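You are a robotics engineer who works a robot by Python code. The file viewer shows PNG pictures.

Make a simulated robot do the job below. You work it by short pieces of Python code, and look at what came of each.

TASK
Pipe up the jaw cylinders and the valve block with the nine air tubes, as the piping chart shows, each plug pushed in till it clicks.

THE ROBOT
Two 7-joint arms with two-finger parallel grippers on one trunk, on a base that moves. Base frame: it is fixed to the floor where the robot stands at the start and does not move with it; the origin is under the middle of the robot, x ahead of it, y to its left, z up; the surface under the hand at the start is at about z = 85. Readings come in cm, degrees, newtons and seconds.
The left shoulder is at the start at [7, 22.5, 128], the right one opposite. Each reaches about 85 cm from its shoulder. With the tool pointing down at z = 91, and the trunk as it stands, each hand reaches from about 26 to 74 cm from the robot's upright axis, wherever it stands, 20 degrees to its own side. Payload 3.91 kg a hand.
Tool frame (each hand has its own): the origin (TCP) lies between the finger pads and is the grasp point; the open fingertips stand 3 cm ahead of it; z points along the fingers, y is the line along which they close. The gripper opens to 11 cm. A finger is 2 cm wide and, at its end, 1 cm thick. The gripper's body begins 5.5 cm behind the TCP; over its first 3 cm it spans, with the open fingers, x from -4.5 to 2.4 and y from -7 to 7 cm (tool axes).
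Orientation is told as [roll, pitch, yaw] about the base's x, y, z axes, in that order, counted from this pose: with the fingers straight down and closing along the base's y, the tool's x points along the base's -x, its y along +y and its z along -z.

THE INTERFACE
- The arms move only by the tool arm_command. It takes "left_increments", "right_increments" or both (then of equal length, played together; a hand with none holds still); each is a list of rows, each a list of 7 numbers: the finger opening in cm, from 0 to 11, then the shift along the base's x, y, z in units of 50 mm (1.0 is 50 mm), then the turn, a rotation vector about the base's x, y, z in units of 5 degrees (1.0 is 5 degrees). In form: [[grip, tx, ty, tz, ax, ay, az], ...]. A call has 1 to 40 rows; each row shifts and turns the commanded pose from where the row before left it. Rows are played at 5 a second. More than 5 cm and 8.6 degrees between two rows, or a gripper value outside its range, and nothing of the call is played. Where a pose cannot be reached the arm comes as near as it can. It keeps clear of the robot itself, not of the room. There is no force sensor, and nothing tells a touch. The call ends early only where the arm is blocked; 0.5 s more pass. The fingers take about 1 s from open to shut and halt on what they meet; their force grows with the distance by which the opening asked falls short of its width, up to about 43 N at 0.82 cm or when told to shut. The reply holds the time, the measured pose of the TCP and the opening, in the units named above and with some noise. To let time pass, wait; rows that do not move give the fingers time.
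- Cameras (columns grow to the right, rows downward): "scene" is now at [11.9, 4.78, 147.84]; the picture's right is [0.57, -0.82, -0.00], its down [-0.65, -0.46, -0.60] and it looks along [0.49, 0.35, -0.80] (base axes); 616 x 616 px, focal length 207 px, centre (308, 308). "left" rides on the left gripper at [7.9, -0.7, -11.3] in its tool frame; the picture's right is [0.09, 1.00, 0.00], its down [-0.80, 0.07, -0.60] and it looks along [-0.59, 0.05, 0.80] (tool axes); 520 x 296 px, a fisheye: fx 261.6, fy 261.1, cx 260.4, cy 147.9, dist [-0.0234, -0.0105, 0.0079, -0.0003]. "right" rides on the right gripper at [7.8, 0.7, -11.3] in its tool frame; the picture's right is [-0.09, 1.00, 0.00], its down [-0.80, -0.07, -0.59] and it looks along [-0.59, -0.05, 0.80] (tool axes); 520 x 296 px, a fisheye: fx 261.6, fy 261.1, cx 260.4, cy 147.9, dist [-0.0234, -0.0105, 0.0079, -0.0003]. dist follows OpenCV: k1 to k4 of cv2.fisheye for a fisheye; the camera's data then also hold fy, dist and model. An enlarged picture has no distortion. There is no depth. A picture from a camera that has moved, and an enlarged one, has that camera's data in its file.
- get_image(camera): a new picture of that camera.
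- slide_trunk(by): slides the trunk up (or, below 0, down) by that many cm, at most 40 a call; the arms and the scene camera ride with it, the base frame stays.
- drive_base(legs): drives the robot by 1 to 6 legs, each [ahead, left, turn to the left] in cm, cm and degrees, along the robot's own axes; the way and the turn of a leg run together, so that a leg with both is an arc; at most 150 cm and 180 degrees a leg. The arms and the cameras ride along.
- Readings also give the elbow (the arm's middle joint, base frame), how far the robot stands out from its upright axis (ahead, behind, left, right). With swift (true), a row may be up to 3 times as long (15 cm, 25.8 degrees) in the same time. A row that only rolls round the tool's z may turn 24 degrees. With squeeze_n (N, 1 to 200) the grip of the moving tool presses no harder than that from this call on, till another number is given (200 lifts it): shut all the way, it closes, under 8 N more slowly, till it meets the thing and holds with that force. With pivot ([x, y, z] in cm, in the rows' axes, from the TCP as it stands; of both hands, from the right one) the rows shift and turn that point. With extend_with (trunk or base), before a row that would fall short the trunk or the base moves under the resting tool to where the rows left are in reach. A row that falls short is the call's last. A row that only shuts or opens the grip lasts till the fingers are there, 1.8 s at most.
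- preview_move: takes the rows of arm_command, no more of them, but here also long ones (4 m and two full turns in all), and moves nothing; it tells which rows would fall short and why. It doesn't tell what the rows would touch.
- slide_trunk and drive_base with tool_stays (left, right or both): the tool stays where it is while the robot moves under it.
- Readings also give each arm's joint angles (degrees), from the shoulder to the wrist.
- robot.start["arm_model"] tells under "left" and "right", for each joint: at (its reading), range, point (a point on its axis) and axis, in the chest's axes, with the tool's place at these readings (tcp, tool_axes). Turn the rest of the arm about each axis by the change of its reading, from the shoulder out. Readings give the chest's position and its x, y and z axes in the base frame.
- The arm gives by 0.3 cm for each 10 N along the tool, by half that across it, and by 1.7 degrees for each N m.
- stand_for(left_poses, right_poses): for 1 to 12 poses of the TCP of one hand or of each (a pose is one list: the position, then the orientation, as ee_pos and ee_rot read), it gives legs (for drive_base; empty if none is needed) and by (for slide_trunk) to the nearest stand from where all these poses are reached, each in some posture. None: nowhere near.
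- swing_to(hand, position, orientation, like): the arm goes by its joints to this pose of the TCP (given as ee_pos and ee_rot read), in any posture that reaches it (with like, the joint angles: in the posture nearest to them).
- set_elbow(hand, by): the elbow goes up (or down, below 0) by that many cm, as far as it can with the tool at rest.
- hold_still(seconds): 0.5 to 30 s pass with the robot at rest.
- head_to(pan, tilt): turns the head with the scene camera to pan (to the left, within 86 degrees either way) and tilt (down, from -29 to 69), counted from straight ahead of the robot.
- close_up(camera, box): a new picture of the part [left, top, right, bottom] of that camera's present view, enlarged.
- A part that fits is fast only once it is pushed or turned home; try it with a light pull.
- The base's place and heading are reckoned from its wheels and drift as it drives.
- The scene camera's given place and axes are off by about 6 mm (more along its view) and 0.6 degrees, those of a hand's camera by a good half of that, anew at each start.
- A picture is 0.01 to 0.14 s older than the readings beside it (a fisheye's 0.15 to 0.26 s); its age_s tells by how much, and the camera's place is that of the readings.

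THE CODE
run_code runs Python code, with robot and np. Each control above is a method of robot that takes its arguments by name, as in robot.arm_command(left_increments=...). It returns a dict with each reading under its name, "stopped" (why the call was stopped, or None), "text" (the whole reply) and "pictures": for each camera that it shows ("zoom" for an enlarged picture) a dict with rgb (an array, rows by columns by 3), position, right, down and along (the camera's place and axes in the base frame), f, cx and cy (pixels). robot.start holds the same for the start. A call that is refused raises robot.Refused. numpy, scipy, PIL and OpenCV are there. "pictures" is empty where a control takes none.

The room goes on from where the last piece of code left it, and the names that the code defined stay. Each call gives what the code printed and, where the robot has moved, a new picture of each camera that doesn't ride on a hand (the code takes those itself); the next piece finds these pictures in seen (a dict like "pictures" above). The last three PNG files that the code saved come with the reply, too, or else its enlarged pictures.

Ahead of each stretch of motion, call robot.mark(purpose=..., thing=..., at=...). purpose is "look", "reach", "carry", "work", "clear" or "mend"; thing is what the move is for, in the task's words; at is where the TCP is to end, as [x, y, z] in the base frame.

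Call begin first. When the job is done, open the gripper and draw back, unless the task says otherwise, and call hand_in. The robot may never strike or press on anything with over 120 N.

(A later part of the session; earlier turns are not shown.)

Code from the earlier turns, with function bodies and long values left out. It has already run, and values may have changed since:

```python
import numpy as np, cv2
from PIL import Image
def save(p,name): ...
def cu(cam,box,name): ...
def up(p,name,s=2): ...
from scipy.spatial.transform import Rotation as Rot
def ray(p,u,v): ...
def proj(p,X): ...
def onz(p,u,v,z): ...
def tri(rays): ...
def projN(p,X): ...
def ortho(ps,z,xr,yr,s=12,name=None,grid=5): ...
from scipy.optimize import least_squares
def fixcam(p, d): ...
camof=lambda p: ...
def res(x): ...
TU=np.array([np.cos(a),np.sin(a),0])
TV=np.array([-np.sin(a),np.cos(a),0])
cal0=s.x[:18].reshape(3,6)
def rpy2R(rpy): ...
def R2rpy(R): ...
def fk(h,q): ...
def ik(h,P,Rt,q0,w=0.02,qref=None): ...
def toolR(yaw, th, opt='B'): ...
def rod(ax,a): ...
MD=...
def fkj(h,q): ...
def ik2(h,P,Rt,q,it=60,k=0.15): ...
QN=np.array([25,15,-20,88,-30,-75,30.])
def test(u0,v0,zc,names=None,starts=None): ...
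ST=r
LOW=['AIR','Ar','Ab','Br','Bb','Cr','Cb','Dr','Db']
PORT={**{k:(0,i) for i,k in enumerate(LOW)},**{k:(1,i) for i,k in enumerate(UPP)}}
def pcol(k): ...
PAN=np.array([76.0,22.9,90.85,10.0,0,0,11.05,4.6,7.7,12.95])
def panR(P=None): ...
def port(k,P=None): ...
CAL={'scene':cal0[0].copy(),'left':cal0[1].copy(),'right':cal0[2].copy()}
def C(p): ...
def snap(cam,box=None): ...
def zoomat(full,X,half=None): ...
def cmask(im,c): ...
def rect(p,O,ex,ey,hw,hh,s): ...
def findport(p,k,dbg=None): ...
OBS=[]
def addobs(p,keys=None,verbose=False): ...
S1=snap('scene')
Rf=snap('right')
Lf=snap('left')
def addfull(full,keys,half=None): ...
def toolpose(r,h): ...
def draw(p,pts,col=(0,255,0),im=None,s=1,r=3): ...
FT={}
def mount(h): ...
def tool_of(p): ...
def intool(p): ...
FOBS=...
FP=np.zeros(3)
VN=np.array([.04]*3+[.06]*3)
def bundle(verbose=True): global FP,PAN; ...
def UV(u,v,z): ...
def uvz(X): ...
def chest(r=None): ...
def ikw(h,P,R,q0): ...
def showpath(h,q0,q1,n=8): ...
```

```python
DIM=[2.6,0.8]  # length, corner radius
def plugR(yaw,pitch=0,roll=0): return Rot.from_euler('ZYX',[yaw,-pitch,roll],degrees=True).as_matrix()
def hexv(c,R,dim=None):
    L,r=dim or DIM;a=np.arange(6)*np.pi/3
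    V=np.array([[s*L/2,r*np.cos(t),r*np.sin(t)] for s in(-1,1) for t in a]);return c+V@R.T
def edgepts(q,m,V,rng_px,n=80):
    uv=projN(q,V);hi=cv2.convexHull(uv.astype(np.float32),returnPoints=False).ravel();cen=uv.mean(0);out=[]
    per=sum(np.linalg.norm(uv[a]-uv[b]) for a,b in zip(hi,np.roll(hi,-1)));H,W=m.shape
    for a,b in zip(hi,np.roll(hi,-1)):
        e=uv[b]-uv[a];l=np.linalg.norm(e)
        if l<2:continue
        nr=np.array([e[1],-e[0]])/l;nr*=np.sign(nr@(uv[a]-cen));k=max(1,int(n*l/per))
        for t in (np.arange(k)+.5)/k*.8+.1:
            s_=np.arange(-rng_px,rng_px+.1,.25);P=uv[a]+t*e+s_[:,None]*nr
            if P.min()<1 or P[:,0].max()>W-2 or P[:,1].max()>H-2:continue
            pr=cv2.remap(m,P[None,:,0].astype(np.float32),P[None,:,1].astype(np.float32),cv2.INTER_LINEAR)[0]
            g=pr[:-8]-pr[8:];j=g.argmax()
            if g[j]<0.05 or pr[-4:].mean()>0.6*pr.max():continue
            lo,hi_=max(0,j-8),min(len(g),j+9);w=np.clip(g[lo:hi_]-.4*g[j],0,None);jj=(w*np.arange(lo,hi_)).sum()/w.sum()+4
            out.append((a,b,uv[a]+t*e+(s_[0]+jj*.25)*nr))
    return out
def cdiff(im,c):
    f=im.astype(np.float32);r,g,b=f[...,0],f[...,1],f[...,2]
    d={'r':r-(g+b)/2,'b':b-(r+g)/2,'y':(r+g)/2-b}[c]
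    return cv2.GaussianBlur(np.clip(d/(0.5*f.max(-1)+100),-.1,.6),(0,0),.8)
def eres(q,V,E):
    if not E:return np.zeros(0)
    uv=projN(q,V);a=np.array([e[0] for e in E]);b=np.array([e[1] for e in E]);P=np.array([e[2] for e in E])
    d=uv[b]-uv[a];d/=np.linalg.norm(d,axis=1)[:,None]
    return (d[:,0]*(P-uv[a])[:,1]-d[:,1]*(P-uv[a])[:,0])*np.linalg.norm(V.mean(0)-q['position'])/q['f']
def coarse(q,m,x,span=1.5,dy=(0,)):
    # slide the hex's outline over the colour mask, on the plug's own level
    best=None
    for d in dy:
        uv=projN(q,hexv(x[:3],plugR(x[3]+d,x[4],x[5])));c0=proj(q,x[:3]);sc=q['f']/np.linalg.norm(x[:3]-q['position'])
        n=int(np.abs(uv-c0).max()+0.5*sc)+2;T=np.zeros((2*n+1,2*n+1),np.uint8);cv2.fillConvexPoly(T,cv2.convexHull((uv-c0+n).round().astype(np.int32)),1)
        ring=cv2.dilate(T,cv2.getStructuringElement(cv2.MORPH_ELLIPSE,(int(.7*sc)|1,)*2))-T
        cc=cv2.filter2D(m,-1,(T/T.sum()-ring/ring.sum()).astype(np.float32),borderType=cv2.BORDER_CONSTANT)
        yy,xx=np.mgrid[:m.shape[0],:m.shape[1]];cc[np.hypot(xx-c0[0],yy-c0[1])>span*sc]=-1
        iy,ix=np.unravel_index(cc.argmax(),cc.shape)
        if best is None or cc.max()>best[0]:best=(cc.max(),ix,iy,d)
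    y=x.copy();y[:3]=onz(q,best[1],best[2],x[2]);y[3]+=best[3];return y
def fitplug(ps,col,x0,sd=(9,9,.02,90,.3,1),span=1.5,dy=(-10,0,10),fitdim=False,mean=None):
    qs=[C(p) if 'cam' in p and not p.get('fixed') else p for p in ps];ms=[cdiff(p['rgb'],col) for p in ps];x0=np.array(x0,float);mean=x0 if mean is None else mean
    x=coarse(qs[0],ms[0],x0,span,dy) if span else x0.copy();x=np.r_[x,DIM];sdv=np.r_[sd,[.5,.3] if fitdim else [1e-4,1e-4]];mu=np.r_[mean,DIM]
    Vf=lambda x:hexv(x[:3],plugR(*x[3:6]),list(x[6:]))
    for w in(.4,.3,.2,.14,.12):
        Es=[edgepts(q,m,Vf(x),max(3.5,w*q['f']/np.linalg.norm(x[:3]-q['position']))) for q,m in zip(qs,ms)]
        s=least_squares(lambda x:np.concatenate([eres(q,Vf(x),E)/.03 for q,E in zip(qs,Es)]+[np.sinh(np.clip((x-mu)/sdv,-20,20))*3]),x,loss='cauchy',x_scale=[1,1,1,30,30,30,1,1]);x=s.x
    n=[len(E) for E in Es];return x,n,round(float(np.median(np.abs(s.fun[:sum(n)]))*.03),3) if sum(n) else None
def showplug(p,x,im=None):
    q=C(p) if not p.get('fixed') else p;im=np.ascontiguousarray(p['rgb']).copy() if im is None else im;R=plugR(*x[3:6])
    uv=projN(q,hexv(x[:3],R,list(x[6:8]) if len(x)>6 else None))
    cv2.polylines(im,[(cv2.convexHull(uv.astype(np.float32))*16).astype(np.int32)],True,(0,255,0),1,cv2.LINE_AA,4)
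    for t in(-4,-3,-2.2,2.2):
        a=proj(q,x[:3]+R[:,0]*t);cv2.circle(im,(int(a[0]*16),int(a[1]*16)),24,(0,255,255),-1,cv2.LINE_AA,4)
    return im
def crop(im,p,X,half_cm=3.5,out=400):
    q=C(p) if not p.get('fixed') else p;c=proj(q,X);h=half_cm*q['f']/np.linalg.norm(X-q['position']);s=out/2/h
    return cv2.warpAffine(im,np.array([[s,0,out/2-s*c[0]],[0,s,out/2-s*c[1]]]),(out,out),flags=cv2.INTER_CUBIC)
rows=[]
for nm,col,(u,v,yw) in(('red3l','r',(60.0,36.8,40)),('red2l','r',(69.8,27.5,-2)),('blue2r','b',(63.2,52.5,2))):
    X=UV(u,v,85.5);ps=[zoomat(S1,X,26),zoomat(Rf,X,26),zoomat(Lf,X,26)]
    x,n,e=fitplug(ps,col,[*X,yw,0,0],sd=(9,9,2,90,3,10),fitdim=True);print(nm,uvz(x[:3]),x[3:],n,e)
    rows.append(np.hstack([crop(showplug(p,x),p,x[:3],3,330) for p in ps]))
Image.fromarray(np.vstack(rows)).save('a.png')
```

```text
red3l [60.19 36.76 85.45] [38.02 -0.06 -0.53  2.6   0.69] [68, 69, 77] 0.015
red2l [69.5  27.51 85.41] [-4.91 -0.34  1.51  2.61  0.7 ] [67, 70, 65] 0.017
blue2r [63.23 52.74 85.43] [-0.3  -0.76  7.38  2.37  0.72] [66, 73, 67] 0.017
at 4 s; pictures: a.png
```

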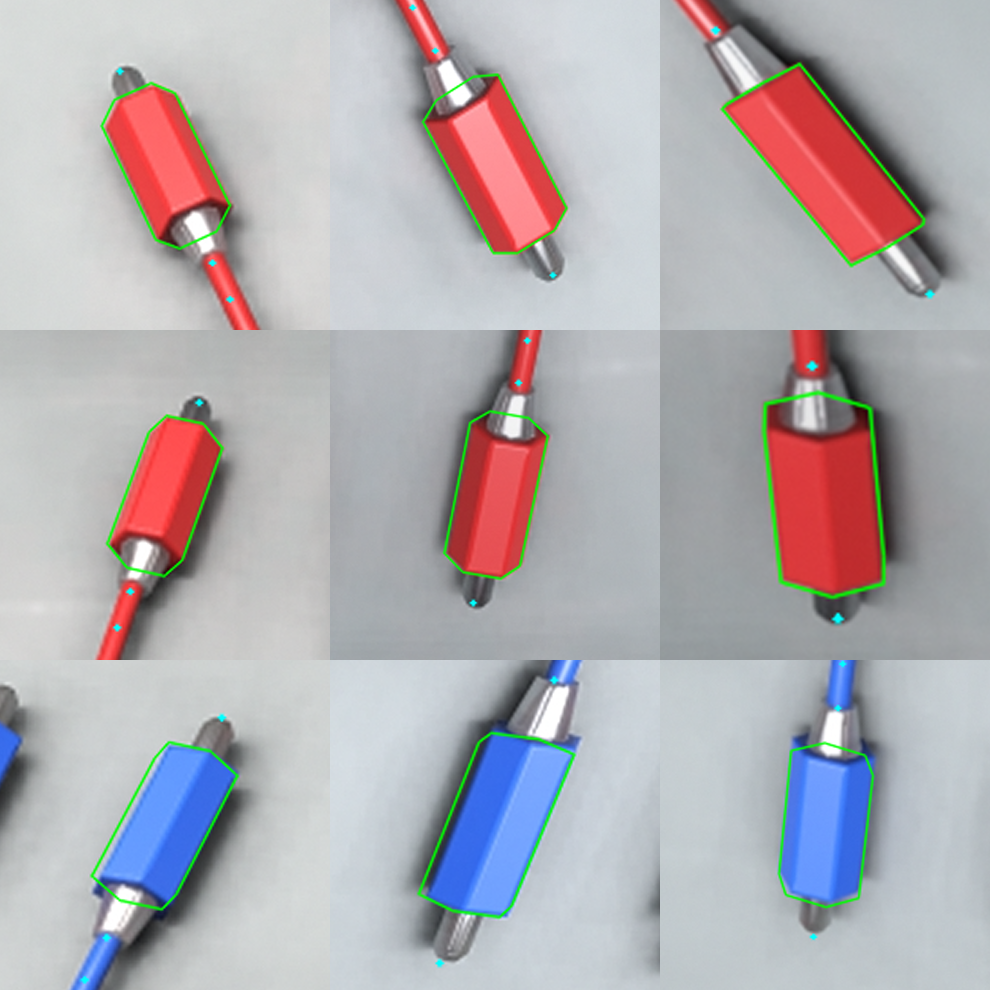

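```python
from scipy.spatial.transform import Slerp
DIM=[2.6,0.7];G=np.array([-0.1,0,3.0]);ZT=84.83
CMD={};GR={'left':11.0,'right':11.0}
def tR(yaw,th=30,roll=0):
    d=np.array([np.cos(np.radians(yaw)),np.sin(np.radians(yaw)),0]);return rod(d,np.radians(roll))@toolR(yaw,th,'A')
def grasp_pose(x,th=30,clear=0.1,ahead=0.95):
    R=tR(x[3],th);d=np.array([np.cos(np.radians(x[3])),np.sin(np.radians(x[3])),0])
    corner=np.array([x[0],x[1],ZT+clear])-ahead*d
    return corner-R@[1,0,3],R
def brief(r,hs=('left','right')):
    global ST;ST=r
    print('t',r['t'],'stopped',r['stopped'],'chest z',r['chest position'][2])
    for h in hs:
        p,R=toolpose(r,h);s_=''
        if h in CMD:s_=f"err {uvz(p-CMD[h][0])} {np.degrees(Rot.from_matrix(R@CMD[h][1].T).as_rotvec()).round(1)}"
        print(' ',h,uvz(p),r[h+'_ee_rot'],'open',r[h+'_opening'],s_,'q',np.round(r[h+'_joint angles']).astype(int),'elb',uvz(r[h+'_elbow']).round(0))
def swing(h,P,R,like=None):
    kw={} if like is None else {'like':[float(a) for a in like]}
    r=robot.swing_to(hand=h,position=[float(a) for a in P],orientation=[float(a) for a in R2rpy(R)],**kw);CMD[h]=(P.copy(),R.copy());brief(r,[h]);return r
P=UV(57,9,101);R=tR(20);q,e,_=ikw('right',P,R,QN);print(q,e)
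robot.mark(purpose='reach',thing='red air tube',at=P.tolist())
r=swing('right',P,R,q)
x_r3l=np.array([*UV(60.19,36.76,85.43),38,0,0])
Pg,R=grasp_pose(x_r3l);P=Pg-8*R[:,2];q,e,_=ikw('left',P,R,QN);print(q,e)
robot.mark(purpose='reach',thing='red air tube',at=Pg.tolist())
r=swing('left',P,R,q)
Lf=snap('left');Rf=snap('right');up(Lf,'a.png');up(Rf,'b.png')
```

```text
[  0.59  -1.69  -9.19 124.89  -8.4  -95.81   6.7 ] 1.4210854715202004e-14
Traceback (most recent call last):
  File "code20", line 23, in <module>
    r=swing('right',P,R,q)
  File "code20", line 20, in swing
    r=robot.swing_to(hand=h,position=[float(a) for a in P],orientation=[float(a) for a in R2rpy(R)],**kw);CMD[h]=(P.copy(),R.copy());brief(r,[h]);return r
Refused: it found no way there; nothing moved
at 4 s; pictures: scene
```

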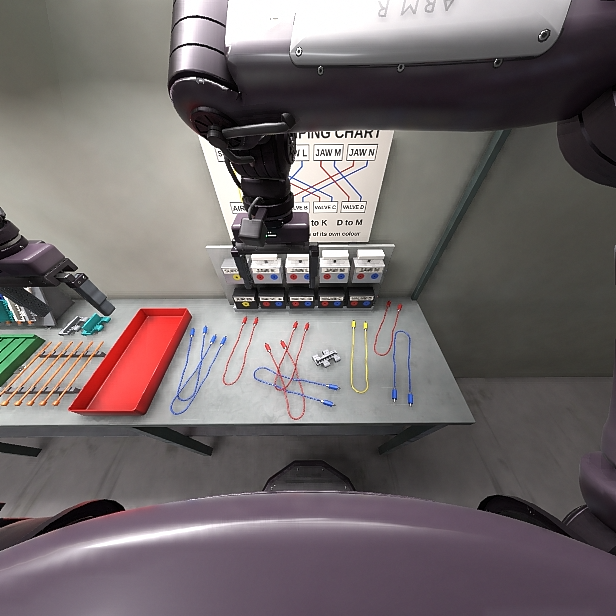

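```python
def rows_between(P0,R0,P1,R1,g,n):
    dv=Rot.from_matrix(R1@R0.T).as_rotvec(degrees=True)/n/5;dp=(P1-P0)/n/5
    return [[g,*map(float,dp),*map(float,dv)] for _ in range(n)]
p0,R0_=toolpose(ST,'right')
print(robot.preview_move(right_increments=rows_between(p0,R0_,UV(57,9,101),tR(20),11,10))['text'])
p0,R0_=toolpose(ST,'left');Pg,R=grasp_pose(x_r3l)
print(robot.preview_move(left_increments=rows_between(p0,R0_,Pg-8*R[:,2],R,11,12))['text'])
def family(h,P,R,n=60,seed=0):
    rg=MD[h]['rg'];rng=np.random.default_rng(seed);c,A=chest();out=[]
    for i in range(n):
        q,e,_=ik2(h,A.T@(P-c),A.T@R,rng.uniform(rg[:,0],rg[:,1]),it=40,k=0.0)
        if e<0.05 and not any(np.abs(q-s_).max()<8 for s_ in out):out.append(q)
    return sorted(out,key=lambda q:fkj(h,q)[2][3][2])
def dev(h,q0,q1):
    ps=np.array([fkj(h,q0+(q1-q0)*t)[0] for t in np.linspace(0,1,15)]);d=ps[-1]-ps[0];t=np.clip((ps-ps[0])@d/(d@d),0,1)
    return np.linalg.norm(ps-ps[0]-t[:,None]*d,axis=1).max().round(1),(min(ps[0,2],ps[-1,2])-ps[:,2].min()).round(1)
for h,P,R in(('right',UV(57,9,101),tR(20)),('left',Pg-8*R[:,2],R)):
    print(h)
    for q in family(h,P,R):print(q.round(0),fkj(h,q)[2][3].round(0),dev(h,np.array(ST[h+'_joint angles']),q))
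```

```text
every row is in reach
Traceback (most recent call last):
  File "code21", line 7, in <module>
    p0,R0_=toolpose(ST,'left');Pg,R=grasp_pose(x_r3l)
                                               ^^^^^
NameError: name 'x_r3l' is not defined
at 4 s; pictures: scene
```

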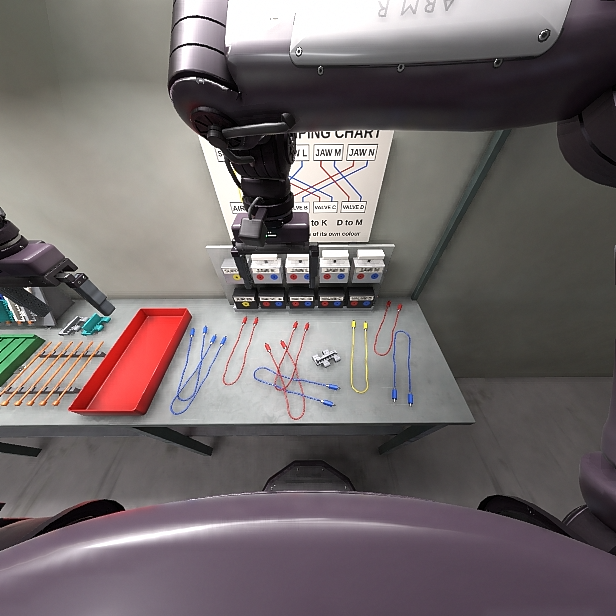

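```python
x_r3l=np.array([*UV(60.19,36.76,85.43),38,0,0])
p0,R0_=toolpose(ST,'left');Pg,R=grasp_pose(x_r3l)
print(robot.preview_move(left_increments=rows_between(p0,R0_,Pg-8*R[:,2],R,11,12)))
def family(h,P,R,n=60,seed=0):
    rg=MD[h]['rg'];rng=np.random.default_rng(seed);c,A=chest();out=[]
    for i in range(n):
        q,e,_=ik2(h,A.T@(P-c),A.T@R,rng.uniform(rg[:,0],rg[:,1]),it=40,k=0.0)
        if e<0.05 and not any(np.abs(q-s_).max()<8 for s_ in out):out.append(q)
    return sorted(out,key=lambda q:fkj(h,q)[2][3][2])
def dev(h,q0,q1):
    ps=np.array([fkj(h,q0+(q1-q0)*t)[0] for t in np.linspace(0,1,15)]);d=ps[-1]-ps[0];t=np.clip((ps-ps[0])@d/(d@d),0,1)
    return np.linalg.norm(ps-ps[0]-t[:,None]*d,axis=1).max().round(1),(min(ps[0,2],ps[-1,2])-ps[:,2].min()).round(1)
for h,P,R in(('right',UV(57,9,101),tR(20)),('left',Pg-8*R[:,2],R),('left',port('Lr')-4*TU+[0,0,2.6],tR(9.5)),('right',port('Nr')-4*TU+[0,0,2.6],tR(9.5))):
    print(h)
    for q in family(h,P,R):print(q.round(0),fkj(h,q)[2][3].round(0),dev(h,np.array(ST[h+'_joint angles']),q))
```

```text
{'stopped': None, 'text': 'left hand would fall short: row 8, 9, 10, 11, 12 (row 8: joint 1, 5, 7 at its end (1 is at the shoulder); short by 3.5 cm and 4.0 degrees; another posture of the arm reaches the last pose; with extend_with the robot looks for a place from which the rows are in reach)', 'left hand would fall short': 'row 8, 9, 10, 11, 12 (row 8: joint 1, 5, 7 at its end (1 is at the shoulder); short by 3.5 cm and 4.0 degrees; another posture of the arm reaches the last pose; with extend_with the robot looks for a place from which the rows are in reach)', 'pictures': {}}
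right
code12:23: RuntimeWarning: divide by zero encountered in scalar divide
  dq*=min(1,0.35/np.abs(dq).max());q=np.clip(q+np.degrees(dq),m['rg'][:,0],m['rg'][:,1])
[  1.   0. -11. 125.  -2. -96.   3.] [  9. -22. -30.] (np.float64(25.6), np.float64(0.0))
[  2.   5. -17. 125.  15. -96.  -7.] [ 10. -25. -30.] (np.float64(25.3), np.float64(0.0))
[ 61.  47. -63. 119. -84. -39. 139.] [ 26. -44. -10.] (np.float64(4.9), np.float64(0.0))
[ 72.  50. -77. 120. -77. -35. 142.] [ 27. -44.  -6.] (np.float64(4.1), np.float64(0.0))
[ 85.  50. -91. 121. -70. -31. 144.] [ 27. -45.  -2.] (np.float64(3.7), np.float64(0.0))
[ 100.   48. -109.  122.  -61.  -26.  149.] [ 28. -44.   3.] (np.float64(4.4), np.float64(0.0))
[-66. 137.  55. 123. -52. -22. 153.] [ 28. -42.   8.] (np.float64(29.2), np.float64(0.0))
[ 125.   35. -139.  123.  -42.  -18.  159.] [ 28. -39.  13.] (np.float64(6.1), np.float64(0.0))
[-53. 147.  39. 124. -40. -18. 160.] [ 28. -38.  14.] (np.float64(30.5), np.float64(0.0))
left
[   9.   -0.  -17.  110.  -71. -110.  112.] [ 13.  21. -29.] (np.float64(20.6), np.float64(6.0))
[  14.   20.  -38.  115.  -17. -102.   82.] [ 15.  31. -27.] (np.float64(19.4), np.float64(2.3))
[  15.   23.  -42.  116.   -6. -102.   76.] [ 16.  33. -27.] (np.float64(19.4), np.float64(1.6))
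[  27.   29.  -61.  114.   34. -103.   53.] [ 20.  35. -24.] (np.float64(20.6), np.float64(0.0))
[  52.   29.  -92.  108.   82. -114.   29.] [ 28.  35. -17.] (np.float64(23.4), np.float64(0.0))
[  93.   20. -112.  108.  -83.  -30. -151.] [35. 31.  1.] (np.float64(15.6), np.float64(2.3))
[ 113.    6. -135.  111.  -62.  -16. -142.] [35. 24. 11.] (np.float64(12.2), np.float64(1.6))
left
[ 37.  -4. -23.  88. -11. -96.  34.] [ 26.  19. -23.] (np.float64(23.2), np.float64(4.3))
[ 38.  -3. -31.  87.  20. -96.  10.] [ 26.  20. -22.] (np.float64(24.6), np.float64(2.6))
[ 40.  -2. -34.  86.  34. -96.   0.] [ 27.  20. -22.] (np.float64(25.5), np.float64(2.1))
[  49.   -5.  -44.   74.   84. -100.  -41.] [ 30.  18. -18.] (np.float64(30.1), np.float64(1.4))
[ 80.  16. -70.  74. -84. -38. 139.] [36. 29. -4.] (np.float64(19.4), np.float64(8.0))
[ 92.  17. -88.  77. -76. -24. 146.] [36. 29.  1.] (np.float64(18.2), np.float64(7.6))
[ 97.  17. -97.  78. -72. -18. 149.] [36. 29.  4.] (np.float64(17.5), np.float64(7.3))
[ 102.   16. -105.   79.  -67.  -13.  153.] [35. 28.  6.] (np.float64(16.8), np.float64(7.1))
[ 115.   10. -125.   82.  -54.   -0.  164.] [34. 26. 12.] (np.float64(15.3), np.float64(6.3))
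right
[ 30.  -1.  -4.  97. -11. -97.  15.] [ 23. -22. -25.] (np.float64(25.0), np.float64(0.0))
[ 30.   1. -11.  97.  12. -97.  -1.] [ 24. -23. -25.] (np.float64(26.7), np.float64(0.0))
[ 32.   3. -14.  96.  26. -97. -11.] [ 24. -24. -24.] (np.float64(27.7), np.float64(0.0))
[ 34.  -6.   7.  93. -51. -99.  44.] [ 25. -20. -24.] (np.float64(21.7), np.float64(0.0))
[  39.  -11.   15.   87.  -77. -103.   63.] [ 27. -18. -22.] (np.float64(19.5), np.float64(0.0))
[  44.   10.  -33.   85.   84. -105.  -53.] [ 28. -27. -20.] (np.float64(32.4), np.float64(0.0))
[ 82.  38. -74.  87. -78. -28. 131.] [ 31. -40.  -3.] (np.float64(5.4), np.float64(0.0))
[ 96.  39. -95.  89. -69. -18. 138.] [ 31. -40.   2.] (np.float64(4.3), np.float64(0.0))
[ 102.   38. -105.   90.  -64.  -14.  141.] [ 31. -40.   5.] (np.float64(4.0), np.float64(0.0))
[-64. 147.  56.  92. -54.  -5. 149.] [ 31. -38.  10.] (np.float64(39.7), np.float64(0.0))
[ 122.   29. -134.   93.  -47.   -1.  154.] [ 30. -36.  13.] (np.float64(3.6), np.float64(0.0))
at 4 s; pictures: scene
```

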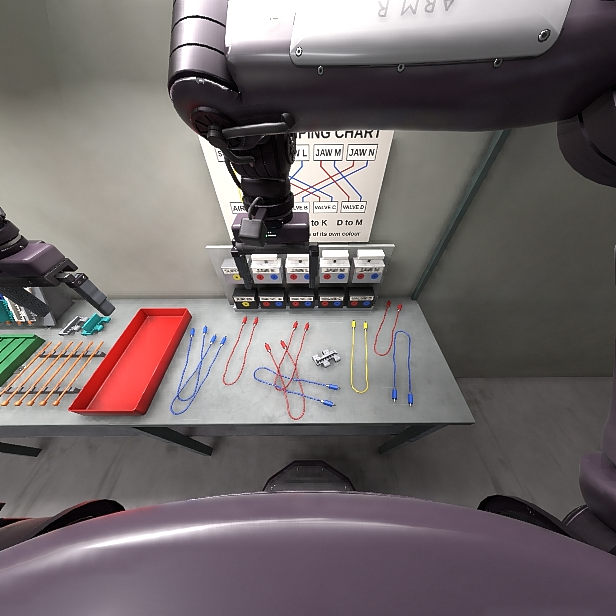

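```python
import warnings;warnings.filterwarnings('ignore')
def margin(h,q):
    rg=MD[h]['rg'];return np.minimum(q-rg[:,0],rg[:,1]-q).min()
def bestq(h,P,R,dz=0):
    c,A=chest();c=c+[0,0,dz];out=[]
    for q0 in ([55,35,-55,95,-70,-50,115],[80,40,-75,90,-70,-28,135],[100,30,-105,90,-55,-12,145],[70,40,-90,100,-70,-10,40],[70,40,-100,100,-60,0,-30]):
        q,e,_=ik2(h,A.T@(P-c),A.T@R,q0,it=40,k=0.08)
        if e<0.05 and q[5]>-70:out.append((margin(h,q),q))
    return max(out,key=lambda a:a[0]) if out else (-1,np.zeros(7))
tg2={k:(port(k)-1.3*TU,9.5) for k in ('AIR','Ar','Ab','Br','Bb','Cr','Cb','Db','SUP','Kr','Kb','Lr','Lb','Mr','Nb')}
for k,(u,v,yw) in {'r3l':(60.2,36.8,38),'r3r':(61.3,31.8,42),'r2l':(69.5,27.5,-4),'r2r':(68.8,23,-4),'r1l':(72.3,47.3,5),'r1r':(71.8,42.8,5),'b2r':(63.2,52.7,0),'b1l':(67,65.6,20),'yl':(70,5.5,0),'yr':(69.4,1,0),'r4':(79,-14,-15),'b3':(46,15.5,-95),'b4':(44,-2,175)}.items():tg2[k]=(UV(u,v,85.43),yw)
for dz in (0,7):
  print('dz',dz)
  for k,(X,yw) in tg2.items():
    R=tR(yw);P=X-R@G;o=k.ljust(5)
    for h in('left','right'):
        m,q=bestq(h,P,R,dz);o+=(f"{h[0]} m={m:3.0f} {q.round(0).astype(int)}" if m>=0 else '-').ljust(50)
    print(o)
```

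```text
dz 0
AIR  l m= 33 [ 79  42 -95  80 -51 -23 121]             -                                                 
Ar   l m= 29 [ 78  32 -93  78 -55 -28 127]             r m=  3 [ 61 -20 -56  32 -33 -62  86]             
Ab   l m= 27 [ 77  26 -92  75 -57 -30 130]             r m= 12 [ 59 -11 -57  44 -44 -63  96]             
Br   l m= 24 [ 76  15 -90  68 -60 -33 133]             r m= 24 [ 64   1 -67  55 -59 -53 115]             
Bb   l m= 27 [ 56   6 -56  62 -57 -60 105]             r m= 26 [ 56   8 -55  63 -58 -60 106]             
Cr   l m= 19 [ 64  -4 -67  50 -56 -53 113]             r m= 25 [ 77  20 -91  71 -59 -32 133]             
Cb   l m= 11 [ 59 -12 -57  43 -43 -62  95]             r m= 27 [ 77  27 -92  76 -57 -30 131]             
Db   -                                                 r m= 33 [ 79  42 -95  81 -51 -24 122]             
SUP  l m= 19 [ 97  44 -97  86 -65 -15 130]             -                                                 
Kr   l m= 16 [ 97  33 -97  84 -68 -17 138]             r m=  1 [ 76 -22 -48  32 -62 -66 109]             
Kb   l m= 14 [ 96  26 -96  81 -70 -18 142]             r m= 10 [ 92 -13 -89  42 -74 -24 142]             
Lr   l m= 12 [ 95  16 -95  74 -72 -19 146]             r m= 10 [ 94   1 -92  60 -74 -22 147]             
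Lb   l m= 11 [ 95   8 -94  67 -73 -20 147]             r m= 11 [ 95   9 -94  69 -73 -20 148]             
Mr   l m= 10 [ 93  -5 -91  54 -74 -22 146]             r m= 13 [ 96  20 -95  78 -71 -19 146]             
Nb   -                                                 r m= 18 [ 97  44 -97  87 -66 -15 131]             
r3l  l m= 15 [  97   14 -131   98  -61  -27 -157]      r m= 28 [ 53   5 -77  77 -52 -51 102]             
r3r  l m= 18 [  94    3 -129   88  -66  -21 -151]      r m= 36 [ 70  13 -98  85 -48 -34 115]             
r2l  l m= 36 [ 71  24 -95  80 -48 -32 120]             r m= 22 [ 52  -1 -63  59 -52 -69 121]             
r2r  l m= 34 [ 70  17 -94  77 -50 -35 123]             r m= 28 [ 49   7 -61  68 -56 -69 123]             
r1l  l m= 43 [ 73  46 -97  82 -41 -22 112]             -                                                 
r1r  l m= 40 [ 73  42 -96  83 -44 -26 117]             -                                                 
b2r  l m= 43 [ 49  66 -73 101 -40 -26  97]             -                                                 
b1l  l m= 47 [ 72  67 -99  86 -37 -19 113]             -                                                 
yl   l m=  6 [ 54 -17 -63  39 -31 -57  83]             r m= 31 [ 69  36 -90  84 -53 -39 135]             
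yr   -                                                 r m= 34 [ 70  43 -92  87 -50 -36 132]             
r4   -                                                 r m= 38 [ 53  35 -50  52 -46 -42  97]             
b3   l m= 38 [  79   22 -109   98  -42    2   58]      r m=  5 [  95  -11 -131   83  -79   18  -77]      
b4   -                                                 r m= 14 [  93   43 -128   91  -70   28  -32]      
dz 7
AIR  l m= 42 [ 71  39 -96  73 -42 -24 115]             -                                                 
Ar   l m= 39 [ 70  30 -94  71 -45 -29 120]             -                                                 
Ab   l m= 38 [ 50  22 -60  68 -46 -49  96]             r m= 10 [ 54 -13 -60  36 -27 -56  84]             
Br   l m= 37 [ 56  14 -70  61 -47 -48 106]             r m= 23 [ 55   0 -66  49 -41 -54  98]             
Bb   l m= 29 [ 57   6 -70  55 -46 -49 105]             r m= 31 [ 57   8 -70  56 -46 -50 106]             
Cr   l m= 18 [ 53  -5 -61  46 -33 -57  88]             r m= 40 [ 49  17 -59  65 -44 -53  95]             
Cb   l m=  8 [ 55 -15 -60  34 -26 -56  82]             r m= 38 [ 49  23 -59  69 -46 -49  97]             
Db   -                                                 r m= 42 [ 71  39 -95  74 -42 -25 116]             
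SUP  l m= 26 [ 87  44 -96  84 -58 -20 126]             -                                                 
Kr   l m= 22 [ 86  34 -94  82 -62 -24 133]             r m=  3 [ 67 -20 -53  35 -47 -65  98]             
Kb   l m= 20 [ 86  27 -93  79 -64 -26 137]             r m= 12 [ 66 -11 -54  45 -59 -64 109]             
Lr   l m= 17 [ 85  16 -91  72 -67 -28 140]             r m= 16 [ 62  -1 -52  58 -68 -64 114]             
Lb   l m= 16 [ 84   8 -90  65 -68 -30 141]             r m= 16 [ 84   9 -90  66 -68 -30 141]             
Mr   l m= 18 [ 64  -5 -53  53 -65 -64 112]             r m= 18 [ 85  21 -92  75 -66 -28 140]             
Nb   -                                                 r m= 25 [ 87  44 -96  85 -59 -21 127]             
r3l  l m= 11 [  87   10 -135   88  -54  -30 -161]      r m= 27 [ 46   4 -79  69 -34 -50  86]             
r3r  l m= 16 [  84    1 -131   77  -61  -26 -156]      r m= 36 [ 48  13 -81  75 -37 -43  86]             
r2l  l m= 45 [ 56  22 -84  71 -38 -37 101]             r m= 21 [ 48  -2 -70  50 -32 -62 108]             
r2r  l m= 38 [ 50  15 -76  68 -37 -44  94]             r m= 29 [ 46   6 -68  61 -36 -63 110]             
r1l  l m= 49 [ 65  41 -98  72 -32 -21 107]             -                                                 
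r1r  l m= 50 [ 65  37 -97  73 -34 -26 110]             -                                                 
b2r  l m= 53 [ 41  60 -73  91 -30 -26  89]             -                                                 
b1l  l m= 53 [ 50  61 -80  76 -31 -20 102]             -                                                 
yl   -                                                 r m= 47 [ 41  32 -61  76 -37 -51 100]             
yr   -                                                 r m= 46 [ 39  38 -60  78 -38 -47  99]             
r4   -                                                 r m= 37 [ 52  29 -56  39 -35 -35  90]             
b3   l m= 35 [ 59  22 -96  87 -49  -5  41]             r m=  3 [  80  -11 -129   69  -81    7  -83]      
b4   -                                                 r m= 19 [  82   39 -126   81  -65   25  -35]
at 4 s; pictures: none, as the robot has not moved
```

```python
def plan(P0,R0,g0,wps,v=17,w=36,acc=45,blend=4.0,vend=None):
    """wps: list of (P,R,grip). Rounded corners, eased speed. Returns list of (P,R,g) per row."""
    Ps=[P0]+[np.array(a[0],float) for a in wps];Rs=[R0]+[a[1] for a in wps];gs=[g0]+[a[2] for a in wps]
    ang=[np.degrees(Rot.from_matrix(b@a.T).magnitude()) for a,b in zip(Rs,Rs[1:])]
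    ls=[max(np.linalg.norm(b-a),an*v/w,1e-3) for a,b,an in zip(Ps,Ps[1:],ang)];S=np.r_[0,np.cumsum(ls)]
    sl=Slerp(S,Rot.from_matrix(Rs));lin=lambda s:np.array([np.interp(s,S,[p[i] for p in Ps]) for i in range(3)])
    def at(s):
        P=lin(s);R=sl(s).as_matrix()
        for i in range(1,len(Ps)-1):
            b=min(blend,ls[i-1]*.5,ls[i]*.5)
            if abs(s-S[i])<b:
                t=(s-S[i]+b)/(2*b);P=(1-t)**2*lin(S[i]-b)+2*t*(1-t)*Ps[i]+t*t*lin(S[i]+b)
        return P,R
    ss=np.linspace(0,S[-1],400);vv=np.minimum.reduce([np.full(400,float(v)),np.sqrt(2*acc*ss)+1,np.sqrt(2*acc*.6*(S[-1]-ss))+1])
    if vend:vv=np.minimum(vv,vend[0]+np.sqrt(2*acc*np.clip(S[-1]-ss-vend[1],0,None)))
    T=np.r_[0,np.cumsum(np.diff(ss)/((vv[1:]+vv[:-1])/2))];n=max(1,int(np.ceil(T[-1]/0.2)))
    out=[]
    for t in np.linspace(0,T[-1],n+1)[1:]:
        s_=min(np.interp(t,T,ss),S[-1]);i=min(np.searchsorted(S,s_-1e-9),len(gs)-1);out.append((*at(s_),gs[max(i,1)]))
    return out
def torows(h,pl,start=None):
    P,R=start or CMD[h];rows=[]
    for p,r,g in pl:
        rows.append([float(g),*map(float,(p-P)/5),*map(float,Rot.from_matrix(r@R.T).as_rotvec(degrees=True)/5)]);P,R=p,r
    return rows
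def path(h,wps,**kw):return plan(*CMD[h],GR[h],wps,**kw)
def pad(h,pl,n):
    last=pl[-1] if pl else (*CMD[h],GR[h]);return list(pl)+[last]*(n-len(pl))
def play(check=True,squeeze=None,quiet=False,**pls):
    n=max(len(p) for p in pls.values());pls={h:pad(h,p,n) for h,p in pls.items()};r=None
    for a in range(0,n,40):
        kw={h+'_increments':torows(h,p[a:a+40]) for h,p in pls.items()}
        if check:
            t=robot.preview_move(**kw)['text']
            if 'every row is in reach' not in t:raise RuntimeError(t)
        if squeeze:kw['squeeze_n']=squeeze
        r=robot.arm_command(**kw)
        for h,p in pls.items():e=p[a:a+40][-1];CMD[h]=(e[0].copy(),e[1].copy());GR[h]=e[2]
        extra=[l for l in r['text'].split('\n') if not l.startswith(('t:','left_','right_','trunk travel','robot x','stands out','chest','head pan'))]
        if extra:print('!!',extra)
        if r['stopped']:brief(r,list(pls));raise RuntimeError('stopped: '+str(r['stopped']))
    if quiet:
        global ST;ST=r
    else:brief(r,list(pls))
    return r
def prev(h,pl,start=None):
    rows=torows(h,pl,start);return robot.preview_move(**{h+'_increments':rows[:40]})['text'],len(rows)
CMD['right']=tool_of(Rf);CMD['left']=tool_of(Lf)
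P=UV(57,9,101);robot.mark(purpose='reach',thing='red air tube',at=P.tolist())
r=play(right=path('right',[(P,tR(20),3.0)]))
Pg,R=grasp_pose(x_r3l);P=Pg-8*R[:,2]
robot.mark(purpose='reach',thing='red air tube',at=Pg.tolist())
r=swing('left',P,R,[15,23,-42,116,-6,-102,76])
Lf=snap('left');Rf=snap('right');up(Lf,'a.png');up(Rf,'b.png')
```

```text
!! ["right joints allow a turn about the tool's z of: [20.0, -330.0]"]
t 6.9 stopped None chest z 127.8
  right [ 56.95   8.84 100.93] [-0.3, -29.9, 20.1] open 3.02 err [-0.05 -0.16 -0.07] [-0.3  0.  -0. ] q [ 111   45 -121  123  -56  -24  152] elb [ 37. -19. 135.]
t 11.8 stopped None chest z 128.01
  left [55.19 34.12 94.98] [0.0, -29.9, 38.0] open 11.0 err [-0.07 -0.01  0.02] [-0.1  0.1  0. ] q [  16   24  -43  117   -4 -102   76] elb [ 25.  57. 101.]
at 12 s; pictures: scene, a.png, b.png
```

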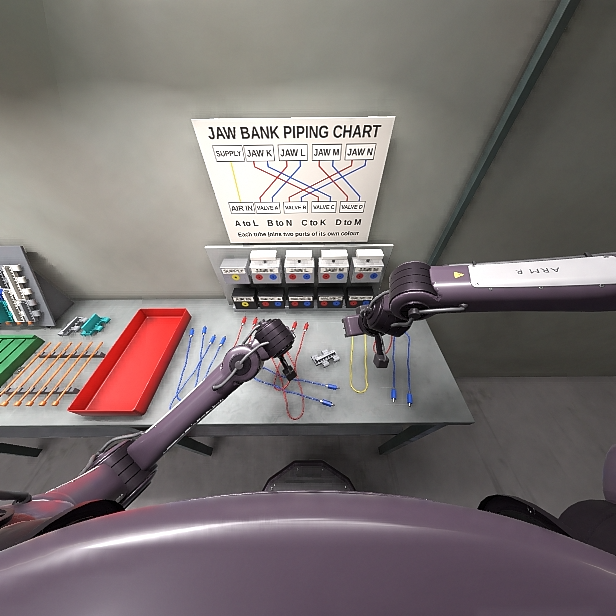

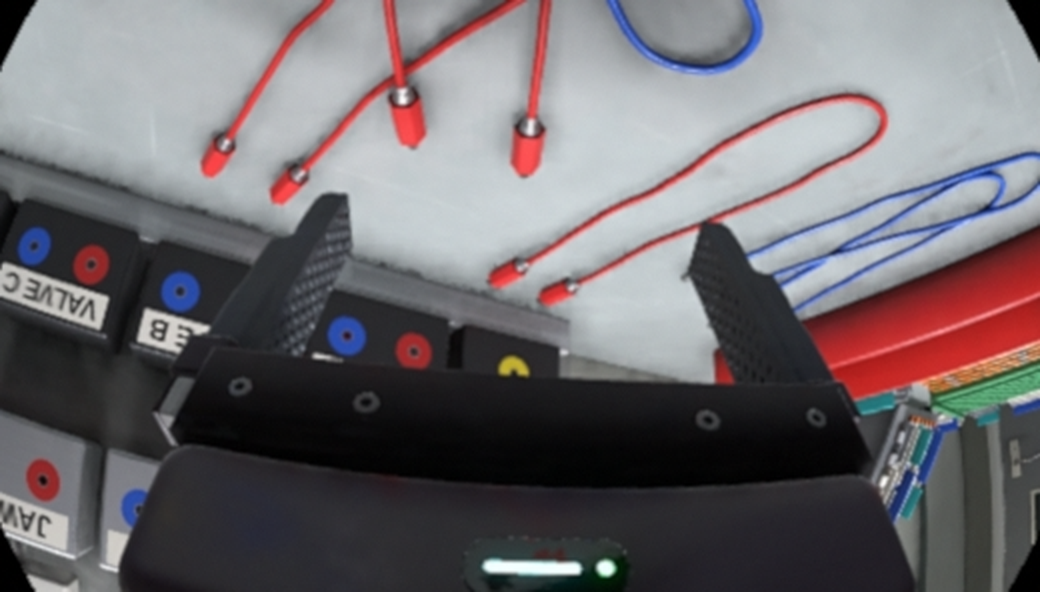

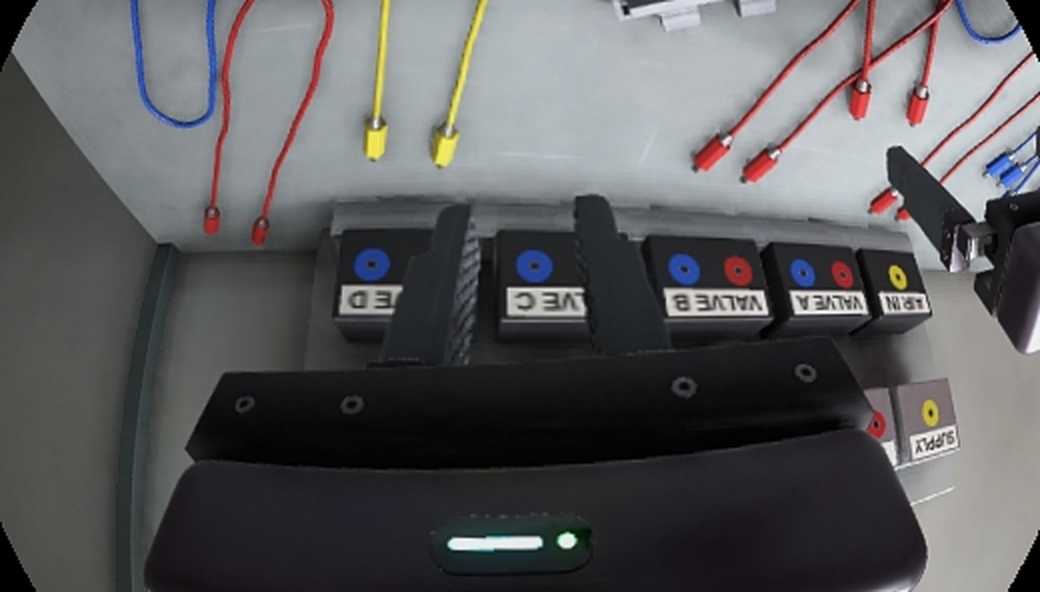

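```python
def edgepts(q,m,V,rng_px,n=80):
    uv=projN(q,V);hi=cv2.convexHull(uv.astype(np.float32),returnPoints=False).ravel();cen=uv.mean(0);out=[]
    per=sum(np.linalg.norm(uv[a]-uv[b]) for a,b in zip(hi,np.roll(hi,-1)));H,W=m.shape
    c0=V[:6].mean(0);ax=(V[6:].mean(0)-c0);L=np.linalg.norm(ax);ax/=L;sc=q['f']/((c0-q['position'])@q['along'])
    rear=(c0-q['position'])@ax>0
    if rear: ts=-np.arange(0,3,.1);rs=np.where(ts>-.9,.48+ts*.18,.33);cs=projN(q,c0+ts[:,None]*ax)
    else: ts=np.arange(0,1.1,.1);rs=np.full(len(ts),.33);cs=projN(q,c0+(L+ts)[:,None]*ax)
    for a,b in zip(hi,np.roll(hi,-1)):
        e=uv[b]-uv[a];l=np.linalg.norm(e)
        if l<2:continue
        nr=np.array([e[1],-e[0]])/l;nr*=np.sign(nr@(uv[a]-cen));k=max(1,int(n*l/per))
        for t in (np.arange(k)+.5)/k*.8+.1:
            if (np.linalg.norm(cs-(uv[a]+t*e),axis=1)<rs*sc).any():continue
            s_=np.arange(-rng_px,rng_px+.1,.25);P=uv[a]+t*e+s_[:,None]*nr
            if P.min()<1 or P[:,0].max()>W-2 or P[:,1].max()>H-2:continue
            pr=cv2.remap(m,P[None,:,0].astype(np.float32),P[None,:,1].astype(np.float32),cv2.INTER_LINEAR)[0]
            g=pr[:-8]-pr[8:];j=g.argmax()
            if g[j]<0.04 or pr[-4:].mean()>0.6*pr.max():continue
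            lo,hi_=max(0,j-8),min(len(g),j+9);w=np.clip(g[lo:hi_]-.4*g[j],0,None);jj=(w*np.arange(lo,hi_)).sum()/w.sum()+4
            out.append((a,b,uv[a]+t*e+(s_[0]+jj*.25)*nr))
    return out
def fitbest(ps,col,x0,rolls=(0,20,-20),**kw):
    best=None
    for ro in rolls:
        x1=np.array(x0[:6],float);x1[5]+=ro
        x,n,e=fitplug(ps,col,x1,**kw)
        if e is None:continue
        sc=e*60/sum(n)
        if best is None or sc<best[0]:best=(sc,x,n,e)
    return best[1:]
def rot180(p,s=2):return cv2.resize(p['rgb'][::-1,::-1],None,fx=s,fy=s,interpolation=cv2.INTER_CUBIC)
def sheet(ps,x,name,half=3.2,out=420):
    ims=[crop(showplug(p,x),p,x[:3],half,out) for p in ps];ims=[im if p['cam']=='scene' else im[::-1,::-1] for im,p in zip(ims,ps)]
    Image.fromarray(np.hstack(ims)).save(name)
S1=snap('scene')
print(addfull(Lf,['Ar','Ab','Bb','Cr','Cb','Mr']));print(addfull(Rf,['AIR','Ar','Ab','Br','Bb','Cb','Db','SUP']))
for k in('Kb','Mb'):print(addobs(zoomat(S1,port(k)-[0,0,6])))
s=bundle()
X=x_r3l[:3];ps=[zoomat(Lf,X),zoomat(Rf,X,30)]
x,n,e=fitbest(ps,'r',x_r3l,sd=(9,9,2,90,3,40));print(uvz(x[:3]),x[3:],n,e)
x1,n,e=fitbest(ps[:1],'r',x,sd=(9,9,.02,90,.3,40));print(uvz(x1[:3]),x1[3:],n,e)
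sheet(ps,x,'a.png')
```

```text
['Ar', 'Ab', 'Bb', 'Cr', 'Cb', 'Mr']
['AIR', 'Ar', 'Ab', 'Br', 'Bb', 'Cb', 'Db', 'SUP']
['AIR', 'Ar', 'Ab', 'Br', 'Bb', 'Cr', 'SUP', 'Kr', 'Kb', 'Lr', 'Lb', 'Mr']
['Br', 'Bb', 'Cr', 'Cb', 'Dr', 'Db', 'Lr', 'Lb', 'Mr', 'Mb', 'Nr', 'Nb']
PAN [75.54 22.74 90.95  9.58 -0.04 -0.04 11.01  4.6   7.7  12.99] 
 sd [0.11 0.07 0.09 0.11 0.1  0.12 0.01 0.01 0.02 0.02] rms 0.58 6 views FP [-0.03  0.11  0.  ]
scene [ 0.66  0.22  0.49 -0.08 -0.04  0.58] [0.15 0.17 0.14 0.14 0.13 0.11]
left [-0.05 -0.14 -0.06 -0.   -0.31 -0.04] [0.03 0.05 0.12 0.13 0.1  0.09]
right [-0.13  0.09 -0.34  0.2  -0.09 -0.23] [0.04 0.06 0.13 0.15 0.11 0.1 ]
[60.35 37.25 85.4 ] [37.89  0.33 12.62  2.6   0.7 ] [50, 61] 0.004
[60.01 37.08 85.4 ] [38.1   0.34 -1.83  2.6   0.7 ] [68] 0.008
at 12 s; pictures: a.png
```

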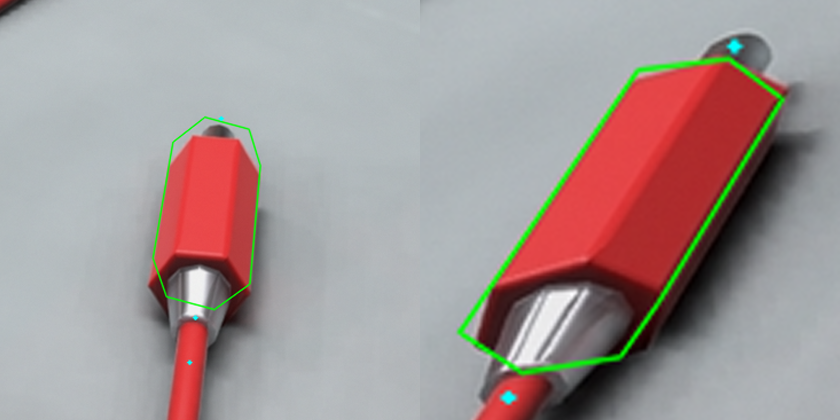

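```python
print(s.x[31:].reshape(-1,6))
for h,p in(('left',Lf),('right',Rf)):
    t,R=tool_of(p);t2,R2=toolpose(ST,h)
    print(h,'cam-cmd',uvz(t-CMD[h][0]),np.degrees(Rot.from_matrix(R@CMD[h][1].T).as_rotvec()),'read-cmd',uvz(t2-CMD[h][0]),np.degrees(Rot.from_matrix(R2@CMD[h][1].T).as_rotvec()))
ims=[]
for p in ps:
    x1,n,e=fitbest([p],'r',[*x_r3l[:2],85.45,38,0,0],sd=(9,9,.02,90,.3,40));print(uvz(x1[:3]),x1[3:],n,e)
    ims.append(crop(showplug(p,x1),p,x1[:3],3.2,420)[::-1,::-1])
Image.fromarray(np.hstack(ims)).save('a.png')
for i in range(3):
    p=snap('left');print(p['position'],p['along'].round(4).tolist())
```

```text
[[-0.    0.    0.   -0.   -0.01 -0.02]
 [-0.01  0.01  0.   -0.01 -0.01 -0.01]
 [ 0.01 -0.   -0.01  0.01 -0.    0.01]
 [-0.23  0.02  0.01 -0.03 -0.03 -0.  ]
 [ 0.04 -0.09 -0.02  0.07  0.04 -0.05]
 [ 0.01  0.   -0.   -0.    0.01  0.02]]
left cam-cmd [-0.1   0.19 -0.1 ] [ 0.03 -0.01  0.09] read-cmd [-0.07 -0.01  0.02] [-0.06  0.08  0.  ]
right cam-cmd [ 0.01 -0.29  0.04] [-0.06 -0.13 -0.11] read-cmd [-0.1  -0.21 -0.08] [-0.2   0.03  0.  ]
[59.97 37.05 85.45] [38.13  0.   -2.65  2.6   0.7 ] [68] 0.009
[60.32 37.16 85.45] [38.04  0.02 10.04  2.6   0.7 ] [64] 0.005
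[ 38.99  35.16 100.71] [0.6878, 0.605, -0.4011]
[ 38.99  35.16 100.71] [0.6878, 0.605, -0.4011]
[ 38.99  35.16 100.71] [0.6878, 0.605, -0.4011]
at 12 s; pictures: a.png
```

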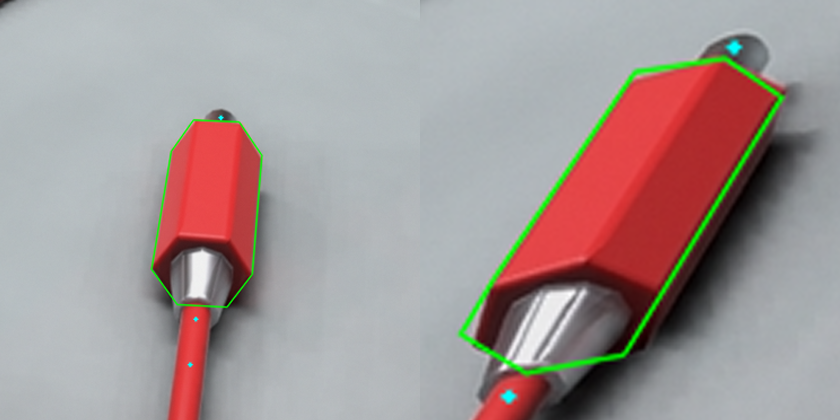

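```python
VN=np.array([.09]*3+[.08]*3)
def virt(p,X,half=3.6,ppc=60,cam=None,up_=np.array([0,0,1.])):
    q=cam or C(p);o=np.array(q['position']);al=X-o;d=np.linalg.norm(al);al/=d;ri=np.cross(al,up_);ri/=np.linalg.norm(ri);dn=np.cross(al,ri)
    n=int(half*ppc);a=np.arange(-n,n+1)/ppc;W=X+a[None,:,None]*ri+a[:,None,None]*dn
    qq=dict(p);qq.update({k:q[k] for k in('position','right','down','along')});uv=projN(qq,W).astype(np.float32)
    return dict(rgb=cv2.remap(p['rgb'],uv[...,0],uv[...,1],cv2.INTER_CUBIC),position=o,right=ri,down=dn,along=al,f=d*ppc,cx=n,cy=n,cam=p['cam'],fixed=True)
def sheet(ps,x,name='a.png',extra=()):
    ims=[showplug(p,x) for p in ps]+list(extra);H=max(i.shape[0] for i in ims)
    Image.fromarray(np.hstack([cv2.resize(i,None,fx=H/i.shape[0],fy=H/i.shape[0]) for i in ims])).save(name)
s=bundle();print(s.x[31:].reshape(-1,6))
vs=[virt(p,X) for p in ps]
for v_ in vs:
    x1,n,e=fitbest([v_],'r',[*x_r3l[:2],85.45,38,0,0],sd=(9,9,.02,90,.3,40));print(uvz(x1[:3]),x1[3:],n,e)
x,n,e=fitbest(vs,'r',x_r3l,sd=(9,9,2,90,3,40));print(uvz(x[:3]),x[3:],n,e)
sheet(vs,x)
```

```text
PAN [75.62 22.74 90.9   9.53 -0.03 -0.08 11.    4.6   7.7  12.99] 
 sd [0.13 0.09 0.12 0.12 0.11 0.13 0.02 0.01 0.02 0.02] rms 0.43 6 views FP [-0.04  0.08 -0.  ]
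scene [ 0.62  0.22  0.59 -0.05 -0.02  0.62] [0.17 0.17 0.16 0.14 0.14 0.11]
left [-0.05 -0.16  0.02 -0.02 -0.3  -0.03] [0.04 0.05 0.13 0.14 0.13 0.09]
right [-0.12  0.06 -0.24  0.12 -0.13 -0.18] [0.04 0.06 0.13 0.16 0.14 0.1 ]
[[ 0.01  0.    0.   -0.01 -0.02 -0.02]
 [ 0.01  0.    0.01 -0.    0.01 -0.01]
 [ 0.03  0.03 -0.05 -0.01 -0.01  0.01]
 [-0.29  0.03  0.01 -0.01 -0.03  0.01]
 [ 0.06 -0.15 -0.03  0.04  0.01 -0.08]
 [ 0.02  0.    0.   -0.    0.    0.02]]
[59.99 37.06 85.45] [38.15 -0.   -3.2   2.6   0.7 ] [65] 0.009
[60.45 37.14 85.45] [38.63  0.01  8.67  2.6   0.7 ] [66] 0.006
[60.17 37.17 85.27] [38.07  1.28  7.78  2.6   0.7 ] [68, 45] 0.007
at 12 s; pictures: a.png
```

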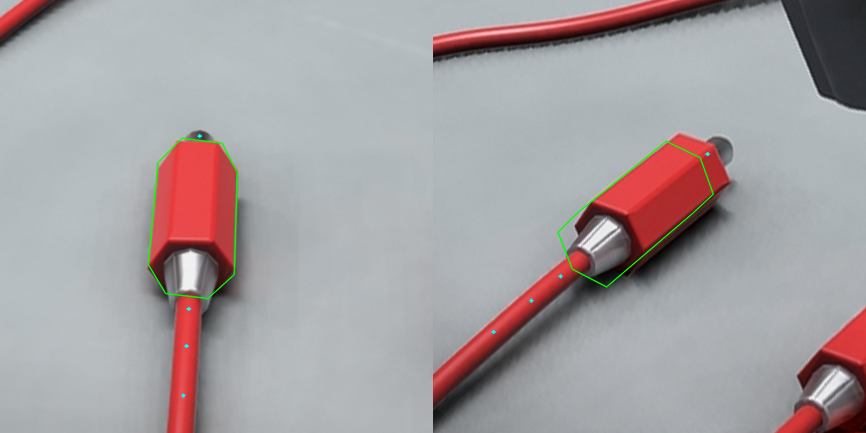

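```python
LOG=[]
CMD['right']=(CMD['right'][0]+UV(-.03,-.17,0),CMD['right'][1])
def look(h,wc=2):
    """hand picture whose pose is the mean of camera reading, arm reading and command"""
    p=snap(h);t,R=tool_of(p);t2,R2=toolpose(ST,h);t3,R3=CMD[h]
    LOG.append((h,uvz((t+t2)/2-t3),uvz(t-t2)))
    tf=(t+t2+wc*t3)/(2+wc);Rf_=Rot.from_matrix([R,R2,R3]).mean([1,1,wc*.25]).as_matrix();p['tool']=(tf,Rf_);return retool(p,p['tool'])
def retool(p,T):
    m,Am=mount(p['cam']);A=T[1]@Am;p.update(position=T[0]+T[1]@m,right=A[:,0],down=A[:,1],along=A[:,2],tool=T);return p
_zoomat=zoomat
def zoomat(full,X,half=None):
    z=_zoomat(full,X,half)
    return retool(z,full['tool']) if 'tool' in full else z
def seeplug(full,col,x0,span=1.5,dy=(-10,0,10),z=None,name='a.png',rolls=(0,20,-20)):
    x0=np.array(x0[:6],float);x0[2]=z or ZT+0.61;v_=virt(zoomat(full,x0[:3],52 if full['cam']=='scene' else 60),x0[:3],half=3.6+max(0,span-1.5))
    x,n,e=fitbest([v_],col,x0,rolls=rolls,sd=(9,9,.03,90,.5,40),span=span,dy=dy);print('plug',uvz(x[:3]),x[3:6],n,e)
    if name:sheet([v_],x,name,[rot180(full)] if full['cam']!='scene' else [])
    return x
Lf=look('left');x=seeplug(Lf,'r',x_r3l)
Pg,R=grasp_pose(x);robot.mark(purpose='reach',thing='red air tube',at=Pg.tolist())
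r=play(left=path('left',[(Pg-3*R[:,2],R,2.8),(Pg,R,2.8)],v=5.5))
Lf=look('left');Rf=look('right');x2=seeplug(Lf,'r',x,span=.5,name='a.png')
z=zoomat(Rf,x[:3]+[0,0,1],44);Image.fromarray(virt(z,x[:3]+[0,0,1],4,80)['rgb']).save('b.png')
```

```text
plug [60.13 36.96 85.44] [38.12  0.01 -2.51] [65] 0.008
!! ["left joints allow a turn about the tool's z of: [310.0, -170.0]"]
t 13.8 stopped None chest z 127.89
  left [58.66 36.12 88.02] [0.2, -30.3, 38.0] open 2.81 err [-0.07 -0.09 -0.01] [ 0.3 -0.1 -0. ] q [ 16  25 -44 105  -3 -89  76] elb [ 25.  57. 101.]
plug [60.27 36.88 85.44] [38.05  0.03 -1.39] [63] 0.007
at 14 s; pictures: scene, a.png, b.png
```

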